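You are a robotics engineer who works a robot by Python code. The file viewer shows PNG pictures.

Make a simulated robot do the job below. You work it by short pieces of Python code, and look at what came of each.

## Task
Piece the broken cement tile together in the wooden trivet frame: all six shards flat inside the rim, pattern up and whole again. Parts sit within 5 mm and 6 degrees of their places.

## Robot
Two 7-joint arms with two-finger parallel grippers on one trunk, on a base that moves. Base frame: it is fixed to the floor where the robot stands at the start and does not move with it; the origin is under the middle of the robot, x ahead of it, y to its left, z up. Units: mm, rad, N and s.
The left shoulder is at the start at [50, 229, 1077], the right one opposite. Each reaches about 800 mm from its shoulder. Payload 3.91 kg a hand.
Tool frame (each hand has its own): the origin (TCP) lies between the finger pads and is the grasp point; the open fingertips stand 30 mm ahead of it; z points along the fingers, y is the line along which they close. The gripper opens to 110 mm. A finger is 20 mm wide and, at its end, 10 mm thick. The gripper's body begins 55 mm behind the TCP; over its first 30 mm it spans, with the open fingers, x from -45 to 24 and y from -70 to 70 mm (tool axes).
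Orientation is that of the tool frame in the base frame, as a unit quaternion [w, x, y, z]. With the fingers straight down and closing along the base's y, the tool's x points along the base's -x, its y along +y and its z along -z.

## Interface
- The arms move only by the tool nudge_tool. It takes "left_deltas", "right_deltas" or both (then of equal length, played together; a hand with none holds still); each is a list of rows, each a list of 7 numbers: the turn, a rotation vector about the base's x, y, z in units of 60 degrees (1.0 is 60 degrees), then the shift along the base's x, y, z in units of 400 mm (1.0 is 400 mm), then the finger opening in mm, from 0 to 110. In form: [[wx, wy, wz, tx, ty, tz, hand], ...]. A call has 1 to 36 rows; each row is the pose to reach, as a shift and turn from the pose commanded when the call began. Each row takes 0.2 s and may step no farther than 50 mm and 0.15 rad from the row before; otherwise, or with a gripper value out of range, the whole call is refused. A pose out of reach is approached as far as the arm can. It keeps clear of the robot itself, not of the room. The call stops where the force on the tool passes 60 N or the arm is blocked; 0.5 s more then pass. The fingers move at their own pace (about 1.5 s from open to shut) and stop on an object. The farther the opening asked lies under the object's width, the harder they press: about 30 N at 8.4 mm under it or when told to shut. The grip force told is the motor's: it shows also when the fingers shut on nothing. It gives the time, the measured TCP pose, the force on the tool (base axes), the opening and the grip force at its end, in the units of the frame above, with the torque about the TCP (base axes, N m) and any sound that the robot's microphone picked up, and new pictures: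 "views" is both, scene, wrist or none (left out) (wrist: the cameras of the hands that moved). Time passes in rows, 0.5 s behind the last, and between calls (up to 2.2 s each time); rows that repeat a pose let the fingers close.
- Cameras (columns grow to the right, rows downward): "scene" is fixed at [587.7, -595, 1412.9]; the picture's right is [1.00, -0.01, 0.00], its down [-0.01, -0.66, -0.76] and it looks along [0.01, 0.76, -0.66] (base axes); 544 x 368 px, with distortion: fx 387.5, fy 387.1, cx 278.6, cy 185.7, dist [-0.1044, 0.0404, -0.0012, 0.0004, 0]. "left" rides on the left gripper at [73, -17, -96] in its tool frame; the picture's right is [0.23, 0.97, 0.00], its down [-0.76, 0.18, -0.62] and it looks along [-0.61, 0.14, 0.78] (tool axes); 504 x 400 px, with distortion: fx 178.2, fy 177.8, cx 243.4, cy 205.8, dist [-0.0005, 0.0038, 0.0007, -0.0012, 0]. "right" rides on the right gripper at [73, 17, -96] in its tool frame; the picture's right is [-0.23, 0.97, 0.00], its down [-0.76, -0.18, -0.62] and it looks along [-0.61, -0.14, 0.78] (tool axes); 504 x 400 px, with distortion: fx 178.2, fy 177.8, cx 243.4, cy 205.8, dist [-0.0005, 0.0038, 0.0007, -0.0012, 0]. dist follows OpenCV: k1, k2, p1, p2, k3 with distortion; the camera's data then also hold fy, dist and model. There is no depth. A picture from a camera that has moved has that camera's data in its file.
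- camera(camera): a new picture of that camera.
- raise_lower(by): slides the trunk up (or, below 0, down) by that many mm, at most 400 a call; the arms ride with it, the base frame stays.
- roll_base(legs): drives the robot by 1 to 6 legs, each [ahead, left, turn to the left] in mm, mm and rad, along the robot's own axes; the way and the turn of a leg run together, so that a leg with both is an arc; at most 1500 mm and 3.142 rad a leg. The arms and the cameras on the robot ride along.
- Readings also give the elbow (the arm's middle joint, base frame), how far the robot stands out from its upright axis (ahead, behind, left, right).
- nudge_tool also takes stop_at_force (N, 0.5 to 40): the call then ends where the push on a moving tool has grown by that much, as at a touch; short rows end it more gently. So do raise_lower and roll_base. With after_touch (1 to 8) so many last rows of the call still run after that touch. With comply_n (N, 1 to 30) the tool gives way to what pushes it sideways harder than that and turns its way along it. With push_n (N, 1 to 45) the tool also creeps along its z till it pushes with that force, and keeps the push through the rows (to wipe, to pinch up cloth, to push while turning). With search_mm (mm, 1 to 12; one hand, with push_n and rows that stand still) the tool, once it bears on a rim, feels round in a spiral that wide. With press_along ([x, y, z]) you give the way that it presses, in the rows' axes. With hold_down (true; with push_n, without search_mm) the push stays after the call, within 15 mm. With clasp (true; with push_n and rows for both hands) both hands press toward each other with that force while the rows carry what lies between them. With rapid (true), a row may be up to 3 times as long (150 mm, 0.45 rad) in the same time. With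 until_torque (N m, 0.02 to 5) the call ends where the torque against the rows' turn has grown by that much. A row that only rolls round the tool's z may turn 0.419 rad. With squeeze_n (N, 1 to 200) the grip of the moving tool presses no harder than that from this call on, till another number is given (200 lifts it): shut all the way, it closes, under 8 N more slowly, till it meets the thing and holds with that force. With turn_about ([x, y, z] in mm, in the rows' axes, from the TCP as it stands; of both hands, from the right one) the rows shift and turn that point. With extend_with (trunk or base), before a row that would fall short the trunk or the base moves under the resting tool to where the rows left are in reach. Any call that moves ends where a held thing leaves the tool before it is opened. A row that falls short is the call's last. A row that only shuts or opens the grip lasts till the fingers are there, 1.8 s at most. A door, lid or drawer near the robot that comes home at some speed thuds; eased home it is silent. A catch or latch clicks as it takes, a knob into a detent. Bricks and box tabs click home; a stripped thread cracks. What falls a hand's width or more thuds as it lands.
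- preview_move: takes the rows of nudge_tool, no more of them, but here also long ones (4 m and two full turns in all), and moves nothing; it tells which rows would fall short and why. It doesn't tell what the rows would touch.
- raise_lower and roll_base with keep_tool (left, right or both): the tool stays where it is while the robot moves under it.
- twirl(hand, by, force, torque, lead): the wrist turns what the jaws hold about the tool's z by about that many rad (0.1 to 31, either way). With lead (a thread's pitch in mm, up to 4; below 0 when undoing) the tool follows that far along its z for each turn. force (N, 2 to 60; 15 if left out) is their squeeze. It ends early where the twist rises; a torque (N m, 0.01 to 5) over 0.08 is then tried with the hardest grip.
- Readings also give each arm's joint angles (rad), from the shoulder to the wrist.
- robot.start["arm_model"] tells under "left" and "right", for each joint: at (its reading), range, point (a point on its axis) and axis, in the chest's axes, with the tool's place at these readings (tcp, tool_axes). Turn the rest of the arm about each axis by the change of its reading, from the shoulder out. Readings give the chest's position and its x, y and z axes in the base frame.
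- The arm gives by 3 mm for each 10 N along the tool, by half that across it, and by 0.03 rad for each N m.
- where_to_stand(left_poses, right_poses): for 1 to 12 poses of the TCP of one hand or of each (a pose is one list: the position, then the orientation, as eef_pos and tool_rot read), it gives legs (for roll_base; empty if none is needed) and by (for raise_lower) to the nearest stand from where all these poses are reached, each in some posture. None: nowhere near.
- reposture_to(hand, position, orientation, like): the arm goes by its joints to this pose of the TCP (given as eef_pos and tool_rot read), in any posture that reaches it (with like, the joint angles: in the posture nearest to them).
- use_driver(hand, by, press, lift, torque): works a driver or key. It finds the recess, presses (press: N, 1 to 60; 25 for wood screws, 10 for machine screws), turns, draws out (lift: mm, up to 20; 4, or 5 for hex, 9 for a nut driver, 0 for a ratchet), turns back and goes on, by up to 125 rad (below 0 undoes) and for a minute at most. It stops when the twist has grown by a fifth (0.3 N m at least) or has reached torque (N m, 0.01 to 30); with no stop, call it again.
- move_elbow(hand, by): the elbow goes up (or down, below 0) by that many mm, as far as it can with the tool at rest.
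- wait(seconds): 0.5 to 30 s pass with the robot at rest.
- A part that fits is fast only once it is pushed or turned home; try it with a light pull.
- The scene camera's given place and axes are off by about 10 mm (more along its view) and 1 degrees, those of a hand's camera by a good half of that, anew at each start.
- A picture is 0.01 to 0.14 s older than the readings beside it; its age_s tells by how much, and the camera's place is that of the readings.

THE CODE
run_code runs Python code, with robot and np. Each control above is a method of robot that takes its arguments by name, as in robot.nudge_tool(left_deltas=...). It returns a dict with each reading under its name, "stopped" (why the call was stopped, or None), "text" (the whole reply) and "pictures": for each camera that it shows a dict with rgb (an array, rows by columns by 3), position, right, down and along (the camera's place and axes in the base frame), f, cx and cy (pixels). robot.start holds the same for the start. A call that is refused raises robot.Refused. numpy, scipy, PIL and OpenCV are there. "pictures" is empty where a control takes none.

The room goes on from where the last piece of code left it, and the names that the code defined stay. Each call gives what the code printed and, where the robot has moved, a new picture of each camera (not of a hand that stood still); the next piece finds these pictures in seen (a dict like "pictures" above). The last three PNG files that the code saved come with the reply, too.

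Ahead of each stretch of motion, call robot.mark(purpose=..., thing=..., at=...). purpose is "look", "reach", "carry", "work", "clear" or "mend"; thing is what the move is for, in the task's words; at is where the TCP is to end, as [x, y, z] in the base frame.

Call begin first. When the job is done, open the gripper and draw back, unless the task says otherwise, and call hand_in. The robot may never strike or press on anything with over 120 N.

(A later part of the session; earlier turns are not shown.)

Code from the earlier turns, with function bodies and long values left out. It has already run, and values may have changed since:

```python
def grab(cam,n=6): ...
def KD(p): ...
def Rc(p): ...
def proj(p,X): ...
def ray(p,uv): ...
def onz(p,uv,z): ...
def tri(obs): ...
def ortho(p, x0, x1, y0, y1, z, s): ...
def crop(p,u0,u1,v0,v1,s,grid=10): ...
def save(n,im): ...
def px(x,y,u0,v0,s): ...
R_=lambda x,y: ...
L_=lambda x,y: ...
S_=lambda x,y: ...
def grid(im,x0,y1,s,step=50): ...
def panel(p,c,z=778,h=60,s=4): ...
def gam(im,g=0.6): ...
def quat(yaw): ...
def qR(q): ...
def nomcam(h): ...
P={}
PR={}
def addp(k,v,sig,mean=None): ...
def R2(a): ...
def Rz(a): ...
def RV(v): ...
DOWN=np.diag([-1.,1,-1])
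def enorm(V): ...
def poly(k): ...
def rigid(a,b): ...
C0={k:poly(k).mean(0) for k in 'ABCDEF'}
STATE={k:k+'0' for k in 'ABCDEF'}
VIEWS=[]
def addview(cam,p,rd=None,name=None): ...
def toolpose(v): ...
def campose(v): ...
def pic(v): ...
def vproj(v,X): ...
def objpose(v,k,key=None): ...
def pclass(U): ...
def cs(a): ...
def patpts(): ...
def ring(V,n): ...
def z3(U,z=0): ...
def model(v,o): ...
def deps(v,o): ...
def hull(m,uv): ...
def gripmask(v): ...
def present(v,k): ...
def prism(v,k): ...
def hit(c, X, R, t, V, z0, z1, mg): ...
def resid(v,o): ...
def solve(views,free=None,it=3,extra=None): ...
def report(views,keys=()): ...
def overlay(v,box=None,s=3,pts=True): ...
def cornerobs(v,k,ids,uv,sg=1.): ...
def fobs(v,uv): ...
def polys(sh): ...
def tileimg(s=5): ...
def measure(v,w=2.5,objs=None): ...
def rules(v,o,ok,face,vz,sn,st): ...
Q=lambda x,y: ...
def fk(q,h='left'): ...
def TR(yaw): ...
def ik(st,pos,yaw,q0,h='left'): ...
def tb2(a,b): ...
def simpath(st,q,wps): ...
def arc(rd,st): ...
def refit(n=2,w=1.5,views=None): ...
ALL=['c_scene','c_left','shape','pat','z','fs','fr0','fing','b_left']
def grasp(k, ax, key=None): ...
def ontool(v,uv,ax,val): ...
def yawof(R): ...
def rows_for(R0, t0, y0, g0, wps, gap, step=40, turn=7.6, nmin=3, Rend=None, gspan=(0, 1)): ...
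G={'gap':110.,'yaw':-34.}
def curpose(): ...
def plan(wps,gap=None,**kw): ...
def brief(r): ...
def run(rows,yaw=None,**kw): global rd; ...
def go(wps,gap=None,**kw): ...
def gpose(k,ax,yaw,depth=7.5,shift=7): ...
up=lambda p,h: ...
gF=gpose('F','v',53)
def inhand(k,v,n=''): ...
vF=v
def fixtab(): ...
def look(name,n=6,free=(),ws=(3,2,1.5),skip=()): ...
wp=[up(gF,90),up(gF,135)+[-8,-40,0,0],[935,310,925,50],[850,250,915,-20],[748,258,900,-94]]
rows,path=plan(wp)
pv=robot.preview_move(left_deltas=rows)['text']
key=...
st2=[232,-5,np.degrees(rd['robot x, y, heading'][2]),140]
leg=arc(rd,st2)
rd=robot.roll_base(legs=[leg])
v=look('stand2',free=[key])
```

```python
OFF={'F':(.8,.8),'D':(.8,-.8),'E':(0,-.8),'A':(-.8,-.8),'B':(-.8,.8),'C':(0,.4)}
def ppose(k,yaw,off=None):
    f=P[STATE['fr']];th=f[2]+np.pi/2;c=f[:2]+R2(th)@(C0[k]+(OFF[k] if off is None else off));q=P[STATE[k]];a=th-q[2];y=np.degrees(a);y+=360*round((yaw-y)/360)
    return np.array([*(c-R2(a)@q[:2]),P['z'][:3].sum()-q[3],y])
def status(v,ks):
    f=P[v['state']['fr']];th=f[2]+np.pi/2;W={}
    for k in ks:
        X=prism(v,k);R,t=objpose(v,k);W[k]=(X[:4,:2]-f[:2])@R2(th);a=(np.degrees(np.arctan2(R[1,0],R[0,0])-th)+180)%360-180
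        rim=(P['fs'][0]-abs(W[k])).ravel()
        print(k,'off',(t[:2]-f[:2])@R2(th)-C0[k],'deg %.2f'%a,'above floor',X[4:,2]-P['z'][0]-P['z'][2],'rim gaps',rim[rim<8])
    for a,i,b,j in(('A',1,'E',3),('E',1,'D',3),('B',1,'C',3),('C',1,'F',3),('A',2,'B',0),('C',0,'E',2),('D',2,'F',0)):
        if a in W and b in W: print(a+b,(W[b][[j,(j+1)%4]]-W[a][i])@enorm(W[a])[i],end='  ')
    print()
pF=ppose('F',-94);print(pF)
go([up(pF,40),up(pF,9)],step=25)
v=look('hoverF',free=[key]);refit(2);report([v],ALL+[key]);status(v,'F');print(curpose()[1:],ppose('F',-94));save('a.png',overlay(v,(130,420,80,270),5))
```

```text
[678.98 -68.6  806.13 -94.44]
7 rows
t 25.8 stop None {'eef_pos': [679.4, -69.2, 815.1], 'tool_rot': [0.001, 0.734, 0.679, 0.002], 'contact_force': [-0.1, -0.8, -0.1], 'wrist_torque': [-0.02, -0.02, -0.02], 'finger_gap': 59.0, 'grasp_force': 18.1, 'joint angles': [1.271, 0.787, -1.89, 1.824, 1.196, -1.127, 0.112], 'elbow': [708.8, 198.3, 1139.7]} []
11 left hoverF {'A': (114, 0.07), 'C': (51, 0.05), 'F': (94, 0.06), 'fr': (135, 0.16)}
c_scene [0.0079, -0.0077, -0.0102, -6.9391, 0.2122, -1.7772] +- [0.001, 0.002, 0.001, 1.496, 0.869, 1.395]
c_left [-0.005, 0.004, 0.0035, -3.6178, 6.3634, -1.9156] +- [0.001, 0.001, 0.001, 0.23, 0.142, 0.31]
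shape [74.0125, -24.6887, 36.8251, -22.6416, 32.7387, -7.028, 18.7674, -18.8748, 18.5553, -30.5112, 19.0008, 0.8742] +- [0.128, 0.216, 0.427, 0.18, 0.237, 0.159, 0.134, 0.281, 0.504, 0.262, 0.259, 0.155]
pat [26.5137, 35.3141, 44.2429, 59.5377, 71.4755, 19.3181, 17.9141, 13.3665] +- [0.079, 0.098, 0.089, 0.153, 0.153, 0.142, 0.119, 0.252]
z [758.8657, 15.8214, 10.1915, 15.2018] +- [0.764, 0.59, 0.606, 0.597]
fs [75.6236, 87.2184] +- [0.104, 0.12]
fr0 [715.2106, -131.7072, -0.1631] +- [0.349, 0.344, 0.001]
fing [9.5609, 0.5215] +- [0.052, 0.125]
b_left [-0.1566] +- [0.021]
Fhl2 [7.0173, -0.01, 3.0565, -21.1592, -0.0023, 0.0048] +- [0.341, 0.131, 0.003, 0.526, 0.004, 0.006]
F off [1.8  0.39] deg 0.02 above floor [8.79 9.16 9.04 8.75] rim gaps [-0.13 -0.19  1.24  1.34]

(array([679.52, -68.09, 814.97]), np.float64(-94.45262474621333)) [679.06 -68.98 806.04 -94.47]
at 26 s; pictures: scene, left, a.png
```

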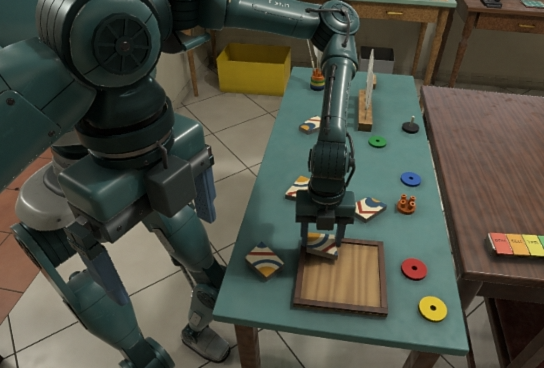

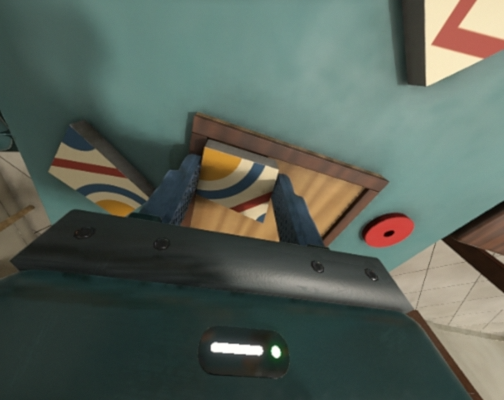

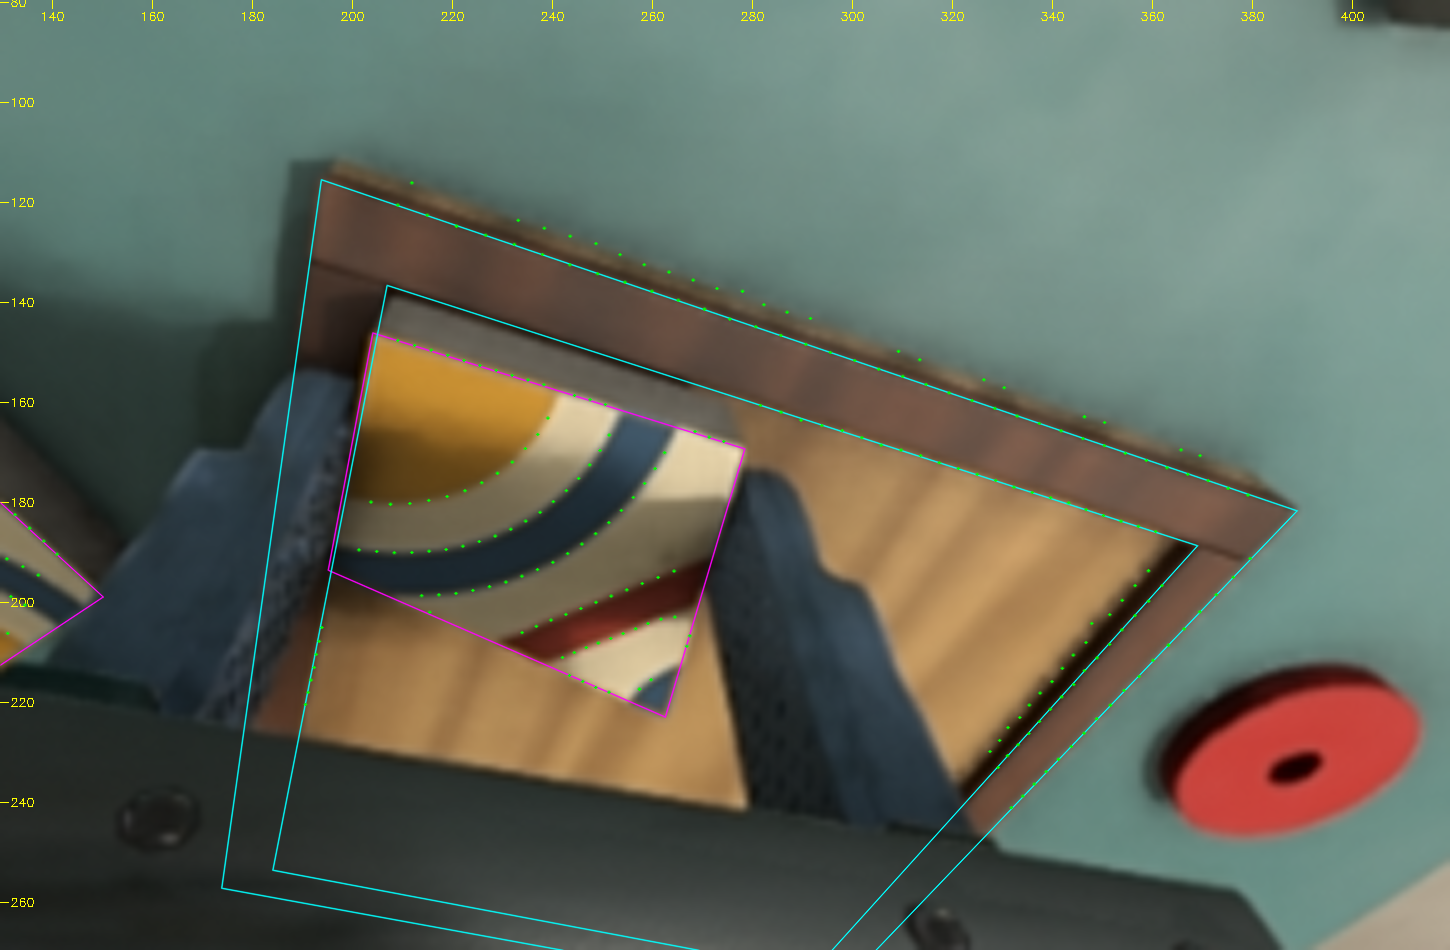

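```python
def fine(dxy,dyaw,zs,gap=None,nx=2,tilt=(0,0),**kw):
    rows=[]
    for i,z in enumerate(zs):
        a=min(1,(i+1)/nx);rows.append([a*tilt[0]/60,a*tilt[1]/60,a*dyaw/60,a*dxy[0]/400,a*dxy[1]/400,z/400,G['gap'] if gap is None else gap])
    return run(np.array(rows,float).tolist(),**kw)
def delta(k,yaw,off=None):
    R,t,y=curpose();return ppose(k,yaw,off)-np.r_[t,y]
d=delta('F',-94);print(d)
fine(d[:2],d[3],[-1,-2.2,-3])
v=look('rimF');report([v],['v%d'%v['id']]);status(v,'F');print(delta('F',-94))
```

```text
[-0.46 -0.89 -8.93 -0.02]
t 26.6 stop None {'eef_pos': [679.4, -68.8, 812.3], 'tool_rot': [0.001, 0.734, 0.679, 0.002], 'contact_force': [0.7, 0.5, -1.2], 'wrist_torque': [0.01, -0.03, 0.0], 'finger_gap': 59.0, 'grasp_force': 18.0, 'joint angles': [1.264, 0.78, -1.89, 1.817, 1.19, -1.124, 0.115], 'elbow': [711.0, 197.1, 1137.4]} []
12 left rimF {'A': (115, 0.08), 'C': (46, 0.06), 'F': (94, 0.06), 'fr': (134, 0.14)}
v12 [-0.0, -0.0002, 0.0014, -0.2224, -0.3042, -0.2715] +- [0.001, 0.0, 0.0, 0.066, 0.046, 0.034]
F off [0.33 1.14] deg 0.02 above floor [5.78 6.16 6.07 5.77] rim gaps [1.34 1.28 0.49 0.59]

[ 0.51  0.44 -5.95 -0.02]
at 27 s; pictures: scene, left
```

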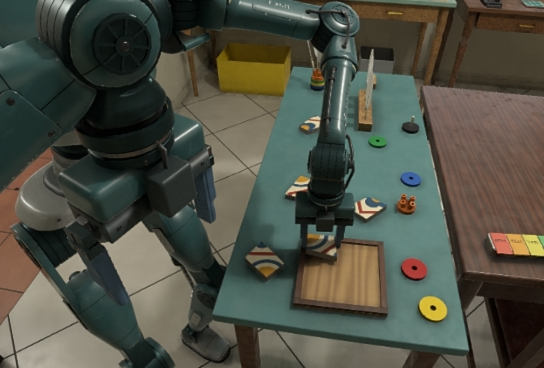

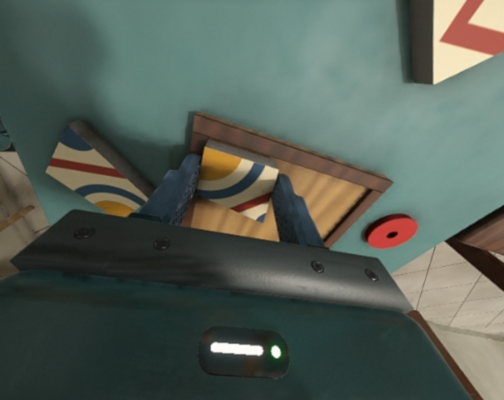

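```python
fine((.35,.05),0,[-.8,-2,-3.3,-4.5,-5.5,-6.3,-6.9],stop_at_force=3.5)
key=inhand('F',v,'3');v=look('downF',free=[key]);report([v],['v%d'%v['id'],key]);status(v,'F');print(delta('F',-94));save('a.png',overlay(v,(130,420,80,270),5,False))
```

```text
t 28.2 stop None {'eef_pos': [677.4, -68.4, 806.6], 'tool_rot': [0.001, 0.734, 0.679, 0.001], 'contact_force': [0.7, 1.2, 0.4], 'wrist_torque': [0.0, 0.07, 0.01], 'finger_gap': 59.0, 'grasp_force': 17.7, 'joint angles': [1.251, 0.773, -1.892, 1.803, 1.185, -1.114, 0.112], 'elbow': [710.8, 196.7, 1134.3]} []
13 left downF {'A': (107, 0.08), 'C': (40, 0.05), 'F': (95, 0.05), 'fr': (140, 0.16)}
v13 [-0.0002, -0.0007, -0.0002, 0.0503, -1.1014, 0.0512] +- [0.001, 0.0, 0.0, 0.065, 0.041, 0.032]
Fhl3 [6.9602, 0.0673, 3.0588, -21.1812, -0.0009, 0.0048] +- [0.333, 0.121, 0.003, 0.58, 0.005, 0.008]
F off [0.37 1.23] deg 0.12 above floor [ 0.01  0.33  0.2  -0.06] rim gaps [1.25 1.29 0.35 0.52]

[ 0.6   0.37 -0.12 -0.12]
at 28 s; pictures: scene, left, a.png
```

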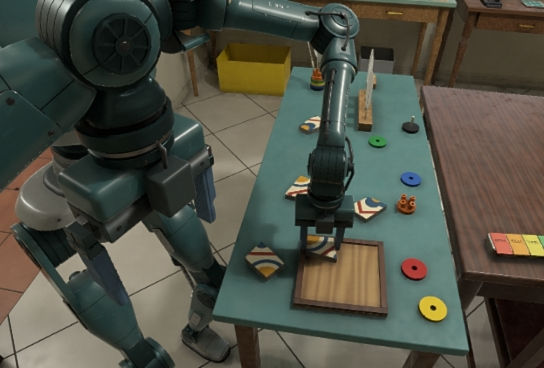

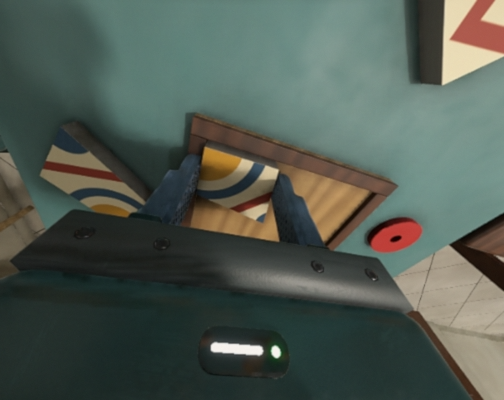

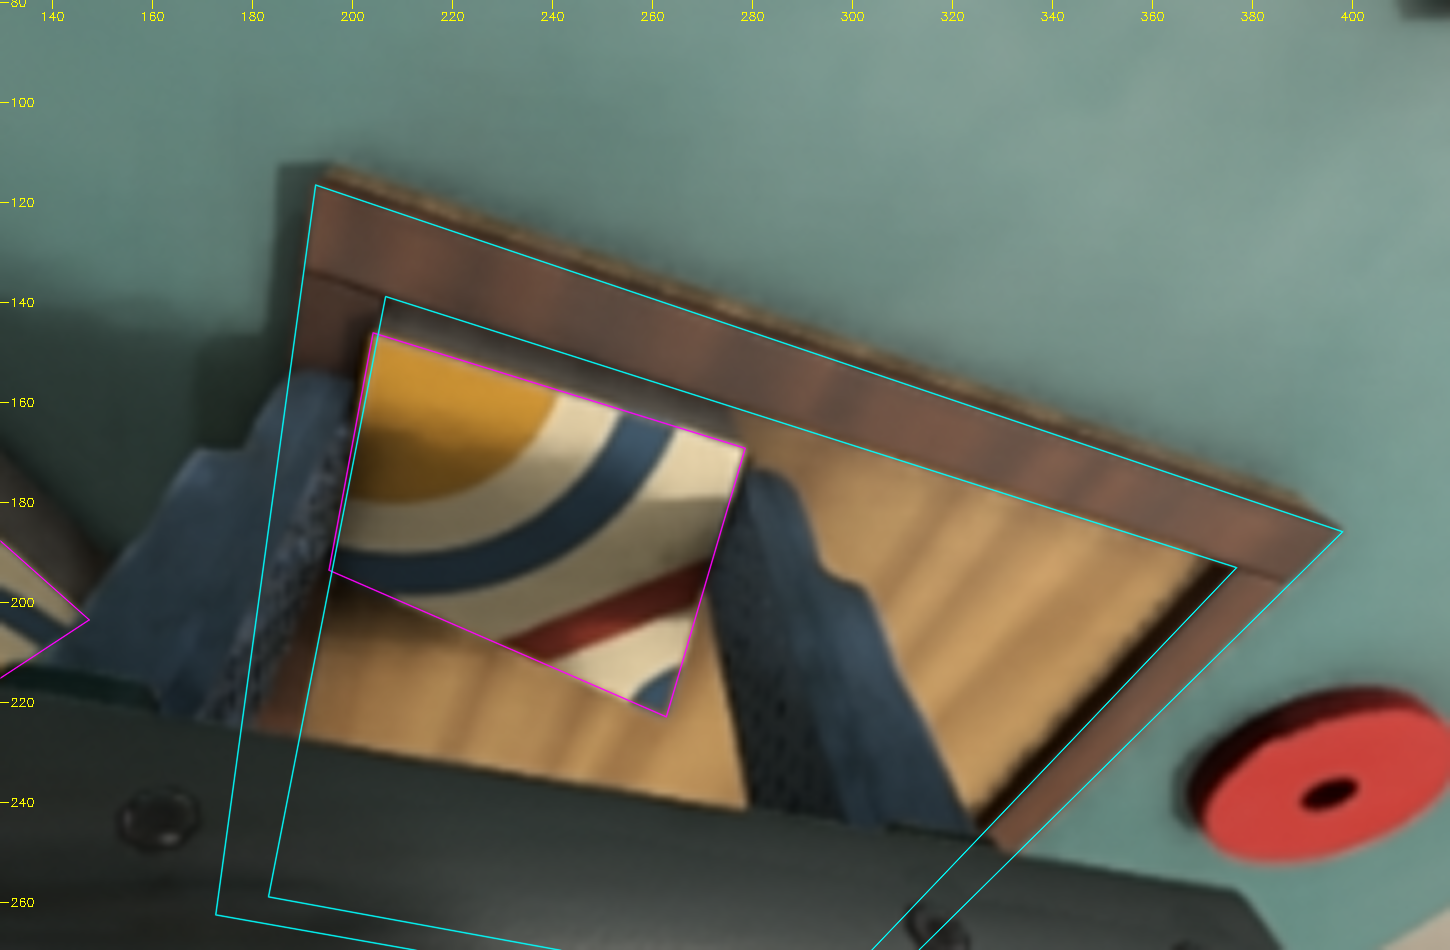

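```python
def placed(k,v,n=''):
    R,t=objpose(v,k);key=k+'p'+n;addp(key,[t[0],t[1],np.arctan2(R[1,0],R[0,0])],[3,3,.1]);STATE[k]=key;return key
def release(gap,sh=(0,0,0)):
    s=[0,0,0,*(np.array(sh)/400)]
    return run(([s+[G['gap']]]*2 if any(sh) else [])+[s+[gap]])
R,t,y=curpose();here=np.r_[t,y]
robot.mark(purpose='clear',thing='first corner shard',at=up(here,50)[:3].tolist())
release(72,(.1,.6,0));placed('F',v)
gD=gpose('D','u',-137);print(gD)
robot.mark(purpose='reach',thing='long corner shard',at=gD[:3].tolist())
go([up(here,45),up(here,70)+[5,40,0,-5],up(gD,90),up(gD,35)])
v=look('aboveD',free=['D0']);refit(2,views=VIEWS[-3:]);report([v],ALL+['D0']);print(curpose()[1:],gpose('D','u',-137));save('a.png',overlay(v))
```

```text
t 29.1 stop None {'eef_pos': [679.0, -67.4, 806.8], 'tool_rot': [0.001, 0.734, 0.68, 0.0], 'contact_force': [0.6, 0.4, 2.6], 'mean force': [0.42, -0.02, 2.29], 'wrist_torque': [0.05, 0.03, 0.0], 'finger_gap': 71.6, 'grasp_force': 0.0, 'joint angles': [1.25, 0.78, -1.892, 1.805, 1.185, -1.108, 0.11], 'elbow': [712.2, 193.3, 1135.0]} []
[ 726.78  258.92  797.19 -136.61]
14 rows
t 32.3 stop None {'eef_pos': [727.2, 258.1, 831.2], 'tool_rot': [0.002, 0.93, 0.369, 0.001], 'contact_force': [0.3, -0.1, -0.5], 'wrist_torque': [0.0, 0.01, 0.01], 'finger_gap': 71.7, 'grasp_force': 0.0, 'joint angles': [1.337, 1.717, -2.046, 1.913, 1.33, -0.895, -1.511], 'elbow': [560.8, 422.5, 1212.5]} []
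14 left aboveD {'C': (63, 0.11), 'D': (148, 0.07), 'E': (41, 0.06), 'fing': (53, 0.16)}
c_scene [0.0083, -0.0078, -0.0103, -7.0657, 0.3775, -1.261] +- [0.001, 0.002, 0.001, 1.437, 0.799, 1.333]
c_left [-0.0048, 0.0041, 0.0034, -3.5509, 6.371, -2.0201] +- [0.001, 0.001, 0.001, 0.19, 0.118, 0.265]
shape [74.0666, -24.6732, 36.8695, -22.6435, 32.8085, -7.0307, 18.7792, -18.8285, 18.6662, -30.5495, 19.0566, 0.9031] +- [0.098, 0.188, 0.329, 0.163, 0.223, 0.135, 0.11, 0.184, 0.359, 0.236, 0.231, 0.118]
pat [26.5381, 35.3489, 44.2715, 59.61, 71.5253, 19.352, 17.9319, 13.4499] +- [0.07, 0.084, 0.077, 0.108, 0.11, 0.119, 0.084, 0.062]
z [758.674, 16.0938, 10.4131, 15.4973] +- [0.522, 0.347, 0.37, 0.361]
fs [75.6905, 87.2469] +- [0.092, 0.105]
fr0 [715.1773, -131.5583, -0.1632] +- [0.27, 0.296, 0.001]
fing [9.5743, 0.5749] +- [0.048, 0.101]
b_left [-0.1504] +- [0.018]
D0 [729.1177, 263.1553, -0.9225] +- [0.24, 0.253, 0.001]
(array([728.09, 258.37, 831.18]), np.float64(-136.7664003890257)) [ 726.83  259.07  797.27 -136.69]
at 32 s; pictures: scene, left, a.png
```

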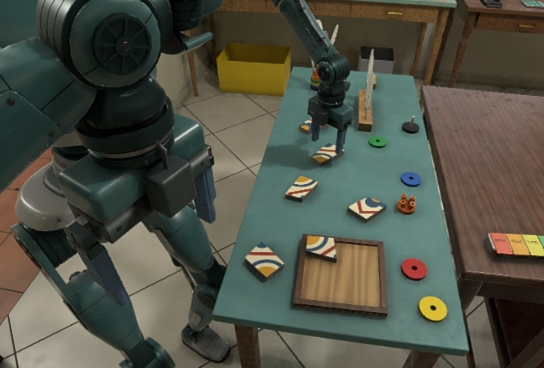

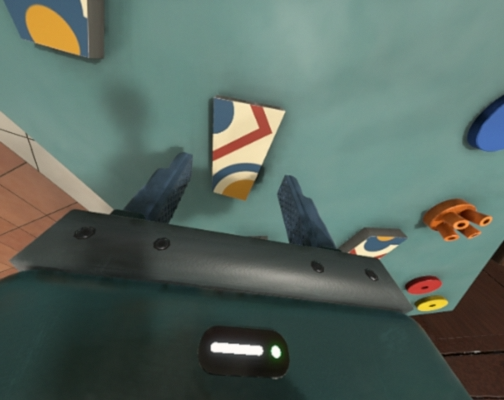

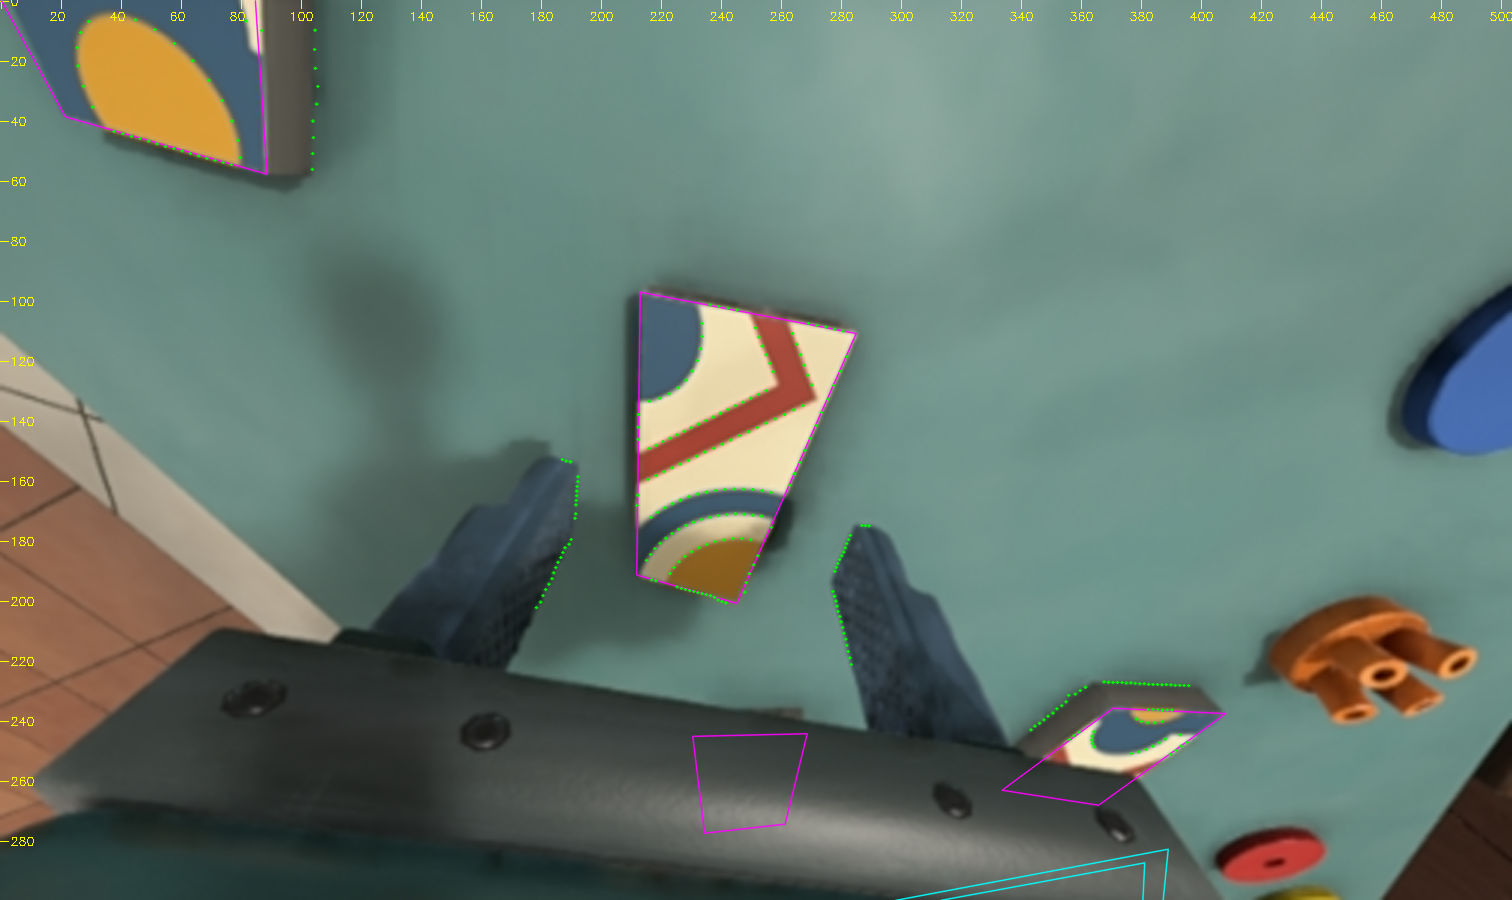

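```python
def pick(k,ax,yaw,depth=6.5,shift=7,sq=22):
    global key,v
    g=gpose(k,ax,yaw,depth,shift);wd=grasp(k,ax)[2]
    rows,_=plan([g],step=20);last=rows[-1][:6]
    run(rows+[last+[wd-10]],yaw,squeeze_n=sq)
    v=addview('left',grab('left'),rd,'grip'+k);v['skip']=['tab','fing']
    # the shard still lies on the table: a flat pose of its own
    addp(k+'1',P[STATE[k]],[5,5,.2]);STATE[k]=v['state'][k]=k+'1'
    for w in(3.5,2,1.5): measure(v,w);solve([v],free=['v%d'%v['id'],k+'1'])
    key=inhand(k,v);PR[key][1][3:]=[.25,.015,.015];report([v],[k+'0',k+'1',key]);return g
gD=pick('D','u',-137);save('a.png',overlay(v,(120,360,90,270),5))
```

```text
t 35.1 stop None {'eef_pos': [726.1, 258.7, 798.8], 'tool_rot': [-0.001, 0.929, 0.37, -0.003], 'contact_force': [-0.1, 0.1, 0.3], 'wrist_torque': [0.04, -0.01, 0.0], 'finger_gap': 46.7, 'grasp_force': 17.9, 'joint angles': [1.279, 1.63, -2.1, 1.838, 1.325, -0.784, -1.478], 'elbow': [585.4, 410.9, 1206.0]} []
15 left gripD {'C': (22, 0.09), 'D': (158, 0.07), 'E': (18, 0.06)}
D0 [729.1177, 263.1553, -0.9225] +- [0.24, 0.253, 0.001]
D1 [728.8864, 263.4227, -0.9209] +- [0.196, 0.174, 0.002]
Dhl [-5.1686, -1.4169, 1.4634, -23.2611, 0.0, 0.0] +- 0
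at 35 s; pictures: scene, left, a.png
```

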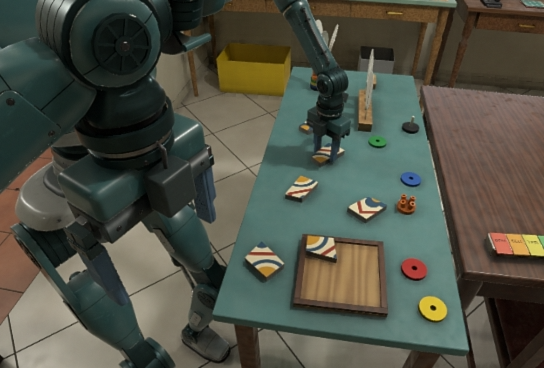

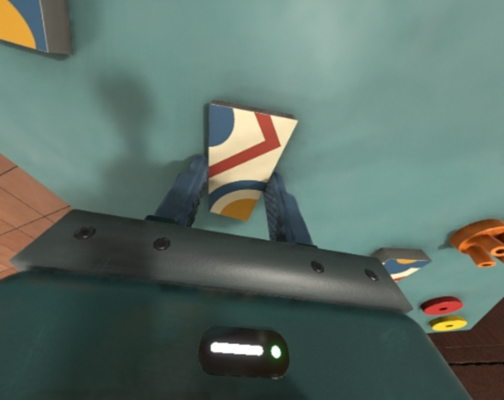

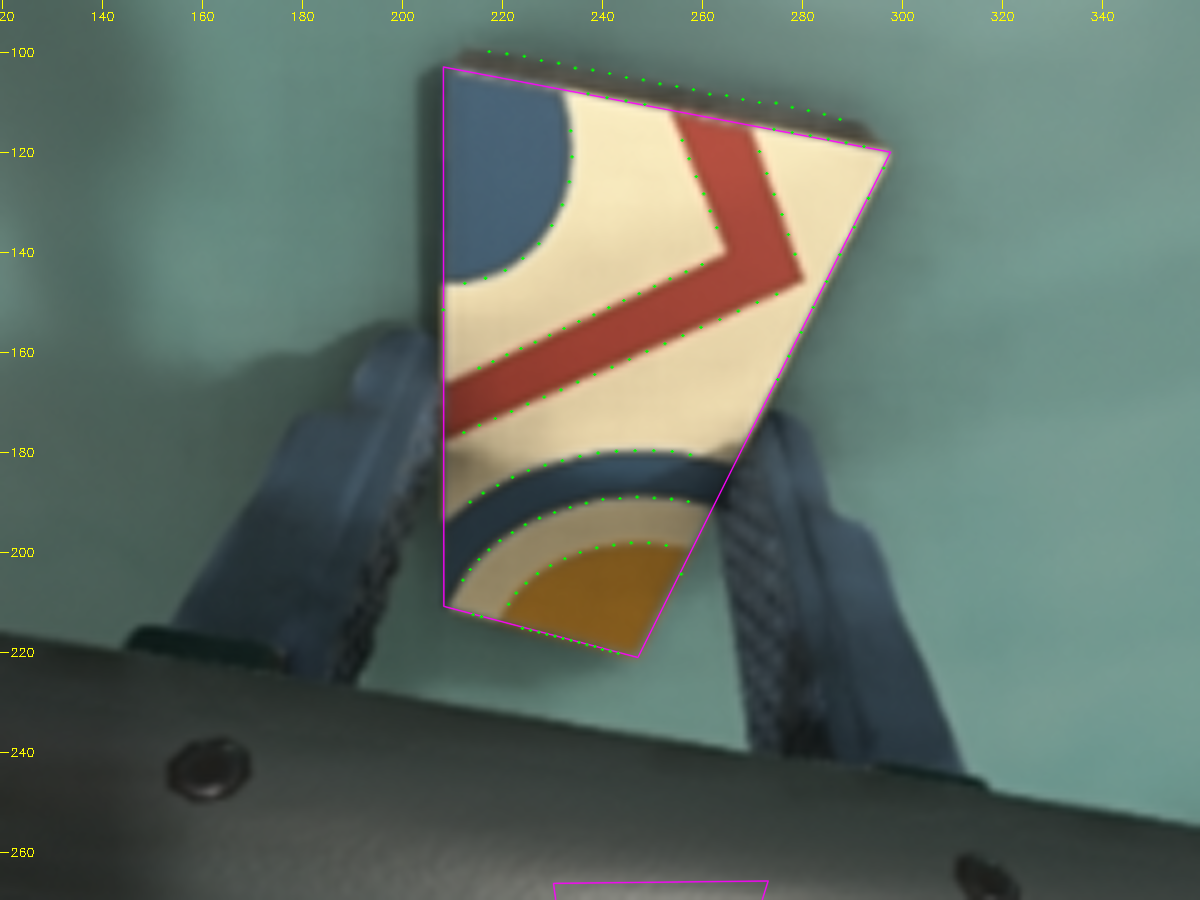

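```python
DONE=['F']
def carry(k,yaw,h=21):
    global v,key
    R,t,y=curpose();here=np.r_[t,y];p=ppose(k,yaw);print(p)
    go([up(here,40),up(here,65)+(p-here)*.12,up(p,70),up(p,h)])
    v=look('hover'+k,free=[key]+[STATE[j] for j in DONE]);refit(2,views=VIEWS[-2:]);report([v],['z','fs','shape',key]);status(v,DONE+[k]);print(delta(k,yaw));save('a.png',overlay(v))
robot.mark(purpose='carry',thing='long corner shard',at=ppose('D',-3)[:3].tolist())
carry('D',-3)
```

```text
[758.96 -85.57 808.44  -3.2 ]
22 rows
t 39.8 stop None {'eef_pos': [758.2, -86.9, 829.8], 'tool_rot': [0.0, 0.028, 1.0, -0.002], 'contact_force': [0.4, -0.5, -1.5], 'wrist_torque': [-0.01, -0.03, -0.01], 'finger_gap': 46.7, 'grasp_force': 17.6, 'joint angles': [1.326, 0.74, -1.854, 1.552, 1.382, -1.121, 1.426], 'elbow': [714.4, 183.7, 1153.4]} []
16 left hoverD {'C': (132, 0.11), 'D': (121, 0.06), 'F': (85, 0.06), 'fr': (117, 0.1)}
z [758.9535, 16.0646, 10.4463, 15.5102] +- [0.359, 0.198, 0.2, 0.204]
fs [75.6584, 87.2241] +- [0.084, 0.098]
shape [74.0473, -24.6716, 36.8312, -22.6479, 32.8149, -7.0428, 18.7603, -18.8858, 18.7406, -30.5974, 19.0683, 0.9077] +- [0.089, 0.186, 0.321, 0.16, 0.162, 0.129, 0.104, 0.18, 0.322, 0.225, 0.183, 0.104]
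Dhl [-5.1349, -1.4328, 1.4624, -23.2572, 0.0013, 0.0019] +- [0.11, 0.096, 0.002, 0.206, 0.007, 0.004]
F off [-0.03  1.18] deg 0.10 above floor [-0. -0. -0. -0.] rim gaps [1.69 1.71 0.44 0.59]
D off [-0.86  0.59] deg -0.01 above floor [21.2  21.09 21.4  21.54] rim gaps [2.23 2.49 2.12 2.46]
DF [1.35 1.41]  
[  1.59   1.32 -21.3    0.01]
at 40 s; pictures: scene, left, a.png
```

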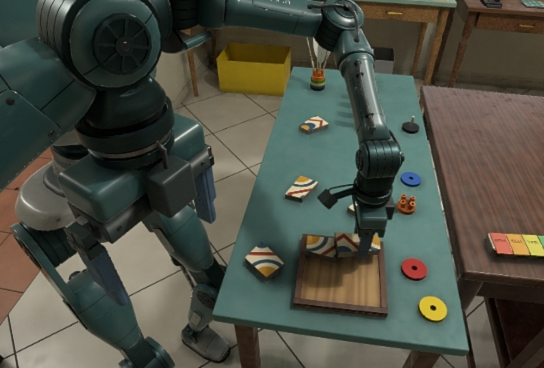

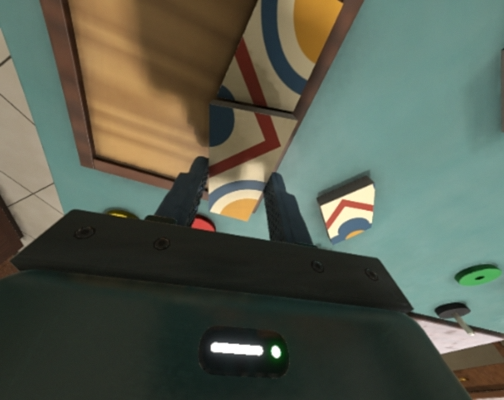

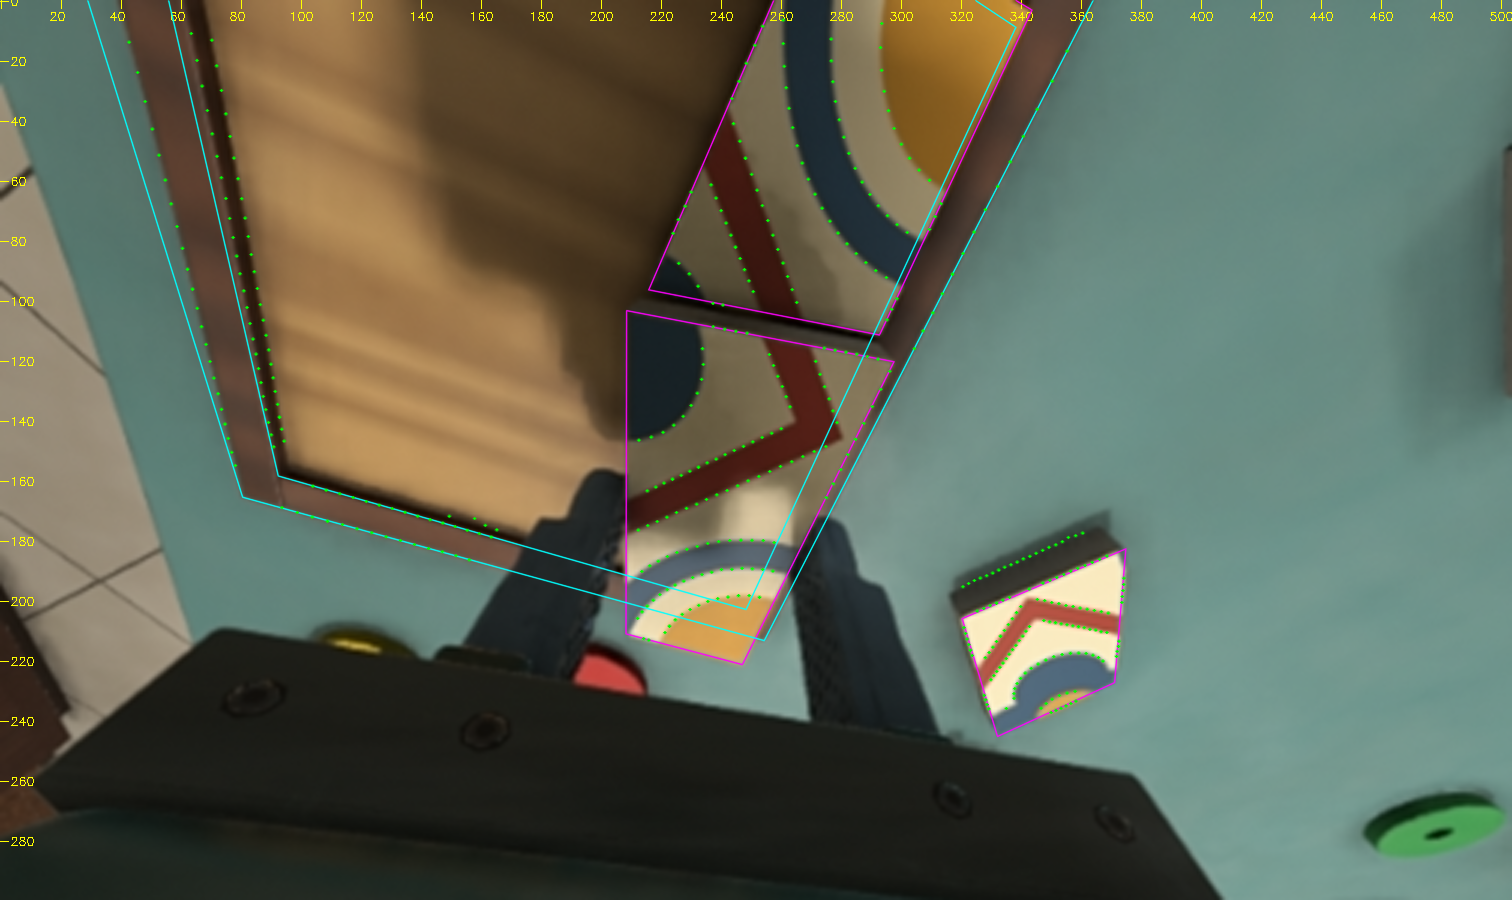

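```python
addp('fr1',P['fr0'],[2,2,.02]);STATE['fr']='fr1'
for u in VIEWS[14:]: u['state']['fr']='fr1'
refit(2,views=VIEWS[-2:]);report([v],['fr0','fr1','fs','z']);status(v,'FD');d=delta('D',-3,(.8,-.6));print(d)
fine(d[:2],d[3],[-2,-5,-9,-12.5,d[2]+6.8])
v=look('rimD');status(v,'FD');print(delta('D',-3))
```

```text
16 left hoverD {'C': (131, 0.1), 'D': (121, 0.06), 'F': (86, 0.06), 'fr': (118, 0.08)}
fr0 [715.216, -131.5356, -0.163] +- [0.25, 0.263, 0.001]
fr1 [715.6038, -131.3032, -0.1651] +- [0.375, 0.33, 0.002]
fs [75.6863, 87.2598] +- [0.086, 0.099]
z [758.9339, 16.0422, 10.3243, 15.3887] +- [0.359, 0.198, 0.211, 0.214]
F off [0.04 1.48] deg 0.18 above floor [0. 0. 0. 0.] rim gaps [1.63 1.71 0.13 0.33]
D off [-0.65  0.9 ] deg 0.06 above floor [21.28 21.1  21.36 21.6 ] rim gaps [2.55 2.25 2.49 2.35]
DF [1.35 1.4 ]  
[  1.68   1.06 -21.33  -0.06]
t 41.2 stop None {'eef_pos': [761.0, -85.5, 816.4], 'tool_rot': [0.0, 0.029, 1.0, -0.002], 'contact_force': [-0.2, 0.6, -0.8], 'wrist_torque': [0.0, 0.0, 0.0], 'finger_gap': 46.7, 'grasp_force': 17.5, 'joint angles': [1.295, 0.728, -1.855, 1.511, 1.374, -1.094, 1.407], 'elbow': [712.6, 177.2, 1145.4]} []
F off [0.04 1.48] deg 0.18 above floor [0. 0. 0. 0.] rim gaps [1.63 1.71 0.13 0.33]
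D off [ 1.47 -1.52] deg -0.05 above floor [6.16 5.99 6.29 6.51] rim gaps [0.16 0.22 0.02 0.13]
DF [4.04 4.21]  
[-0.86 -0.65 -6.23  0.05]
at 41 s; pictures: scene, left
```

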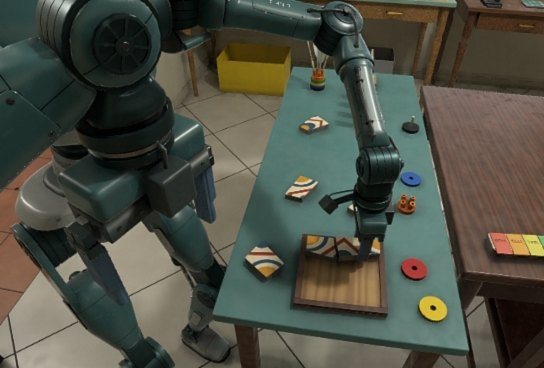

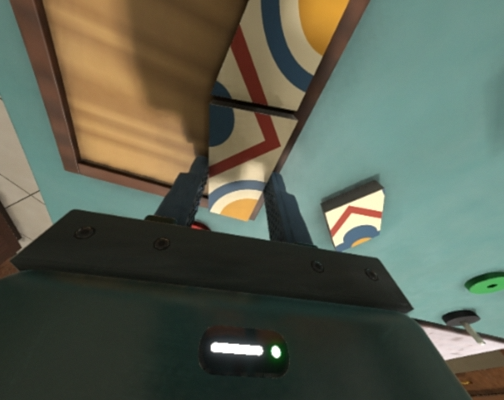

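```python
def down(k,yaw,d,over=.5):
    global v
    z=d[2]-over
    fine(d[:2],d[3],[-.2,-.5,z*.3,z*.55,z*.8,z],stop_at_force=3.5)
    v=look('down'+k);report([v]);status(v,DONE+[k]);print(delta(k,yaw))
down('D',-3,delta('D',-3,(.7,-.6)))
```

```text
t 42.9 stop None {'eef_pos': [758.9, -86.6, 808.7], 'tool_rot': [0.0, 0.029, 1.0, -0.002], 'contact_force': [0.2, 1.3, -0.4], 'wrist_torque': [0.01, -0.03, 0.05], 'finger_gap': 46.7, 'grasp_force': 17.9, 'joint angles': [1.283, 0.716, -1.855, 1.499, 1.367, -1.084, 1.408], 'elbow': [713.9, 174.4, 1140.2]} []
18 left downD {'C': (123, 0.13), 'D': (122, 0.08), 'F': (90, 0.09), 'fr': (122, 0.11)}
F off [0.04 1.48] deg 0.18 above floor [0. 0. 0. 0.] rim gaps [1.63 1.71 0.13 0.33]
D off [-0.03 -0.27] deg -0.06 above floor [-0.43 -0.59 -0.3  -0.08] rim gaps [1.41 1.72 1.27 1.61]
DF [2.56 2.74]  
[0.61 0.62 0.36 0.06]
at 43 s; pictures: scene, left
```

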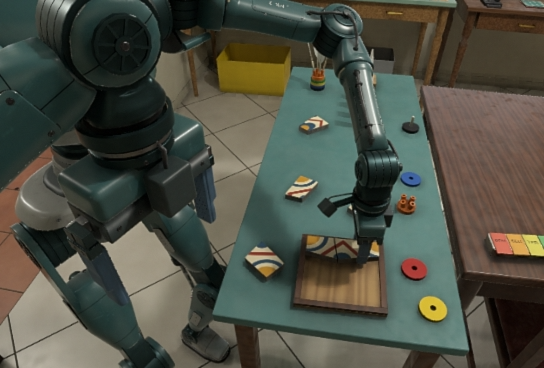

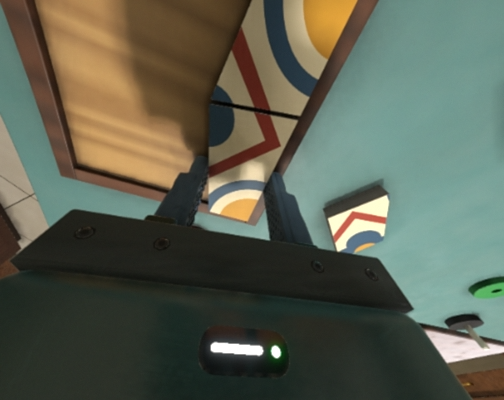

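```python
def nextone(k,thing,gap,sh,k2,ax,yaw,thing2,gap2,h=35):
    global v
    R,t,y=curpose();here=np.r_[t,y]
    robot.mark(purpose='clear',thing=thing,at=up(here,50)[:3].tolist())
    release(gap,sh);placed(k,v);DONE.append(k)
    n='fr%d'%(int(STATE['fr'][2:])+1);addp(n,P[STATE['fr']],[1,1,.01]);STATE['fr']=n
    g=gpose(k2,ax,yaw,6.5);print(g)
    robot.mark(purpose='reach',thing=thing2,at=g[:3].tolist())
    go([up(here,45),up(here,65)+(g-here)*.1,up(g,90),up(g,h)],gap2,gspan=(.2,.7))
    v=look('above'+k2,free=[k2+'0',n]+[STATE[j] for j in DONE]);refit(2,views=VIEWS[-2:]);report([v],['c_left','z','shape',k2+'0']);print(curpose()[1:],gpose(k2,ax,yaw,6.5));save('a.png',overlay(v))
nextone('D','long corner shard',60,(.3,.6,.4),'E','v',-52,'middle shard with the large yellow centre',102)
```

```text
t 43.8 stop None {'eef_pos': [759.5, -84.8, 807.7], 'tool_rot': [0.0, 0.029, 1.0, -0.002], 'contact_force': [0.4, -0.9, 0.0], 'mean force': [-0.31, 0.0, -0.7], 'wrist_torque': [-0.01, 0.01, -0.02], 'finger_gap': 60.4, 'grasp_force': 0.1, 'joint angles': [1.283, 0.719, -1.854, 1.499, 1.365, -1.086, 1.405], 'elbow': [713.9, 174.4, 1140.2]} []
[709.89 406.35 798.48 -51.41]
18 rows
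t 47.8 stop None {'eef_pos': [710.2, 406.5, 835.1], 'tool_rot': [-0.004, 0.431, 0.902, 0.003], 'contact_force': [-0.8, 1.5, -0.2], 'wrist_torque': [-0.01, 0.01, 0.01], 'finger_gap': 102.1, 'grasp_force': 0.0, 'joint angles': [1.396, 1.974, -2.126, 1.691, 1.548, -0.857, -0.585], 'elbow': [483.7, 451.2, 1222.8]} []
19 left aboveE {'E': (129, 0.05), 'fing': (53, 0.17)}
c_left [-0.0055, 0.0039, 0.0033, -3.6087, 6.3615, -2.0818] +- [0.001, 0.001, 0.0, 0.138, 0.103, 0.197]
z [758.9412, 16.0197, 10.3062, 15.3277] +- [0.303, 0.15, 0.161, 0.165]
shape [74.0225, -24.6209, 36.7169, -22.636, 32.798, -7.0321, 18.7487, -18.8597, 18.8057, -30.5754, 18.9893, 0.8682] +- [0.081, 0.159, 0.23, 0.157, 0.138, 0.124, 0.097, 0.17, 0.22, 0.212, 0.152, 0.088]
E0 [707.7294, 407.9755, 2.1614] +- [0.246, 0.239, 0.002]
(array([710.  , 406.27, 835.57]), np.float64(-51.16261496958701)) [709.95 406.33 798.46 -51.28]
at 48 s; pictures: scene, left, a.png
```

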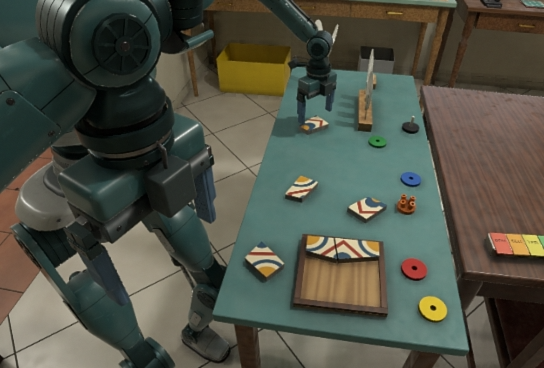

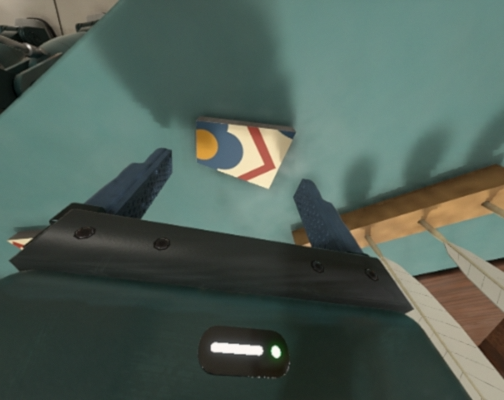

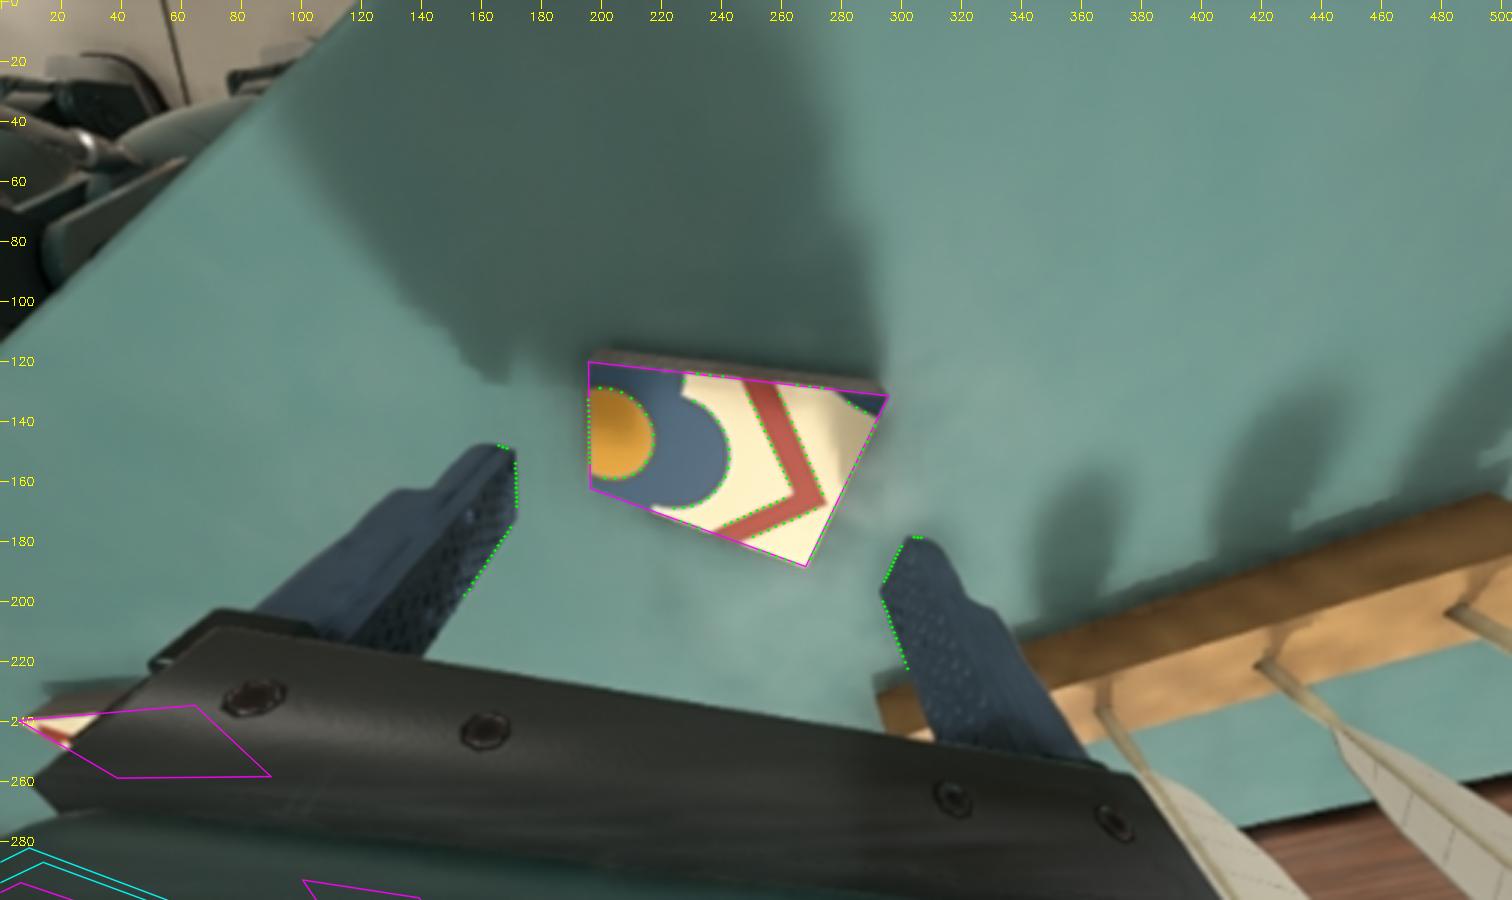

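```python
gE=pick('E','v',-52)
ok=abs(rd['left_finger_gap']-grasp('E','v')[2])<3 and -25.2<P[key][3]<-21.8
if ok:
    robot.mark(purpose='carry',thing='middle shard with the large yellow centre',at=ppose('E',-95)[:3].tolist())
    OFF['E']=(-.5,-.5);carry('E',-95)
```

```text
t 50.6 stop None {'eef_pos': [710.3, 406.3, 797.2], 'tool_rot': [0.002, 0.431, 0.902, 0.0], 'contact_force': [0.3, 0.1, 1.4], 'wrist_torque': [-0.03, 0.02, -0.01], 'finger_gap': 79.6, 'grasp_force': 17.6, 'joint angles': [1.391, 1.864, -2.276, 1.602, 1.613, -0.689, -0.593], 'elbow': [519.0, 446.3, 1216.7]} []
20 left gripE {'E': (109, 0.07)}
E0 [707.7294, 407.9755, 2.1614] +- [0.246, 0.239, 0.002]
E1 [707.7555, 407.6441, 2.1612] +- [0.6, 0.598, 0.002]
Ehl [-2.8483, -0.725, 3.0539, -22.6914, 0.0, 0.0] +- 0
[ 749.84 -141.31  807.96  -94.43]
19 rows
t 54.9 stop None {'eef_pos': [748.8, -139.7, 828.0], 'tool_rot': [0.003, 0.735, 0.678, -0.002], 'contact_force': [-0.1, -0.1, -1.6], 'wrist_torque': [-0.02, 0.01, 0.02], 'finger_gap': 79.6, 'grasp_force': 17.7, 'joint angles': [1.319, 0.578, -1.834, 1.422, 1.405, -1.14, -0.141], 'elbow': [713.1, 128.2, 1145.7]} []
21 left hoverE {'A': (35, 0.12), 'D': (138, 0.06), 'E': (105, 0.07), 'F': (102, 0.09), 'fr': (173, 0.22)}
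z [758.9867, 15.9282, 10.2127, 15.2375] +- [0.276, 0.138, 0.129, 0.135]
fs [75.7418, 87.3368] +- [0.076, 0.088]
shape [74.038, -24.6515, 36.6929, -22.6293, 32.7759, -7.0257, 18.7344, -18.7588, 18.8417, -30.5628, 18.9776, 0.8378] +- [0.075, 0.137, 0.162, 0.156, 0.135, 0.123, 0.096, 0.156, 0.16, 0.212, 0.148, 0.082]
Ehl [-2.8512, -0.714, 3.054, -22.724, -0.0003, 0.005] +- [0.105, 0.068, 0.002, 0.189, 0.005, 0.004]
F off [-0.06  1.15] deg 0.18 above floor [-0. -0. -0. -0.] rim gaps [1.8  1.89 0.54 0.79]
D off [ 0.86 -1.29] deg 0.00 above floor [-0. -0. -0. -0.] rim gaps [0.53 0.92 0.34 0.88]
E off [ 0.19 -0.71] deg -0.30 above floor [19.72 19.66 19.61 19.65] rim gaps [1.15 0.85]
ED [1.17 1.66]  DF [3.22 3.42]  
[ -0.29  -0.78 -19.68   0.3 ]
at 55 s; pictures: scene, left, a.png
```

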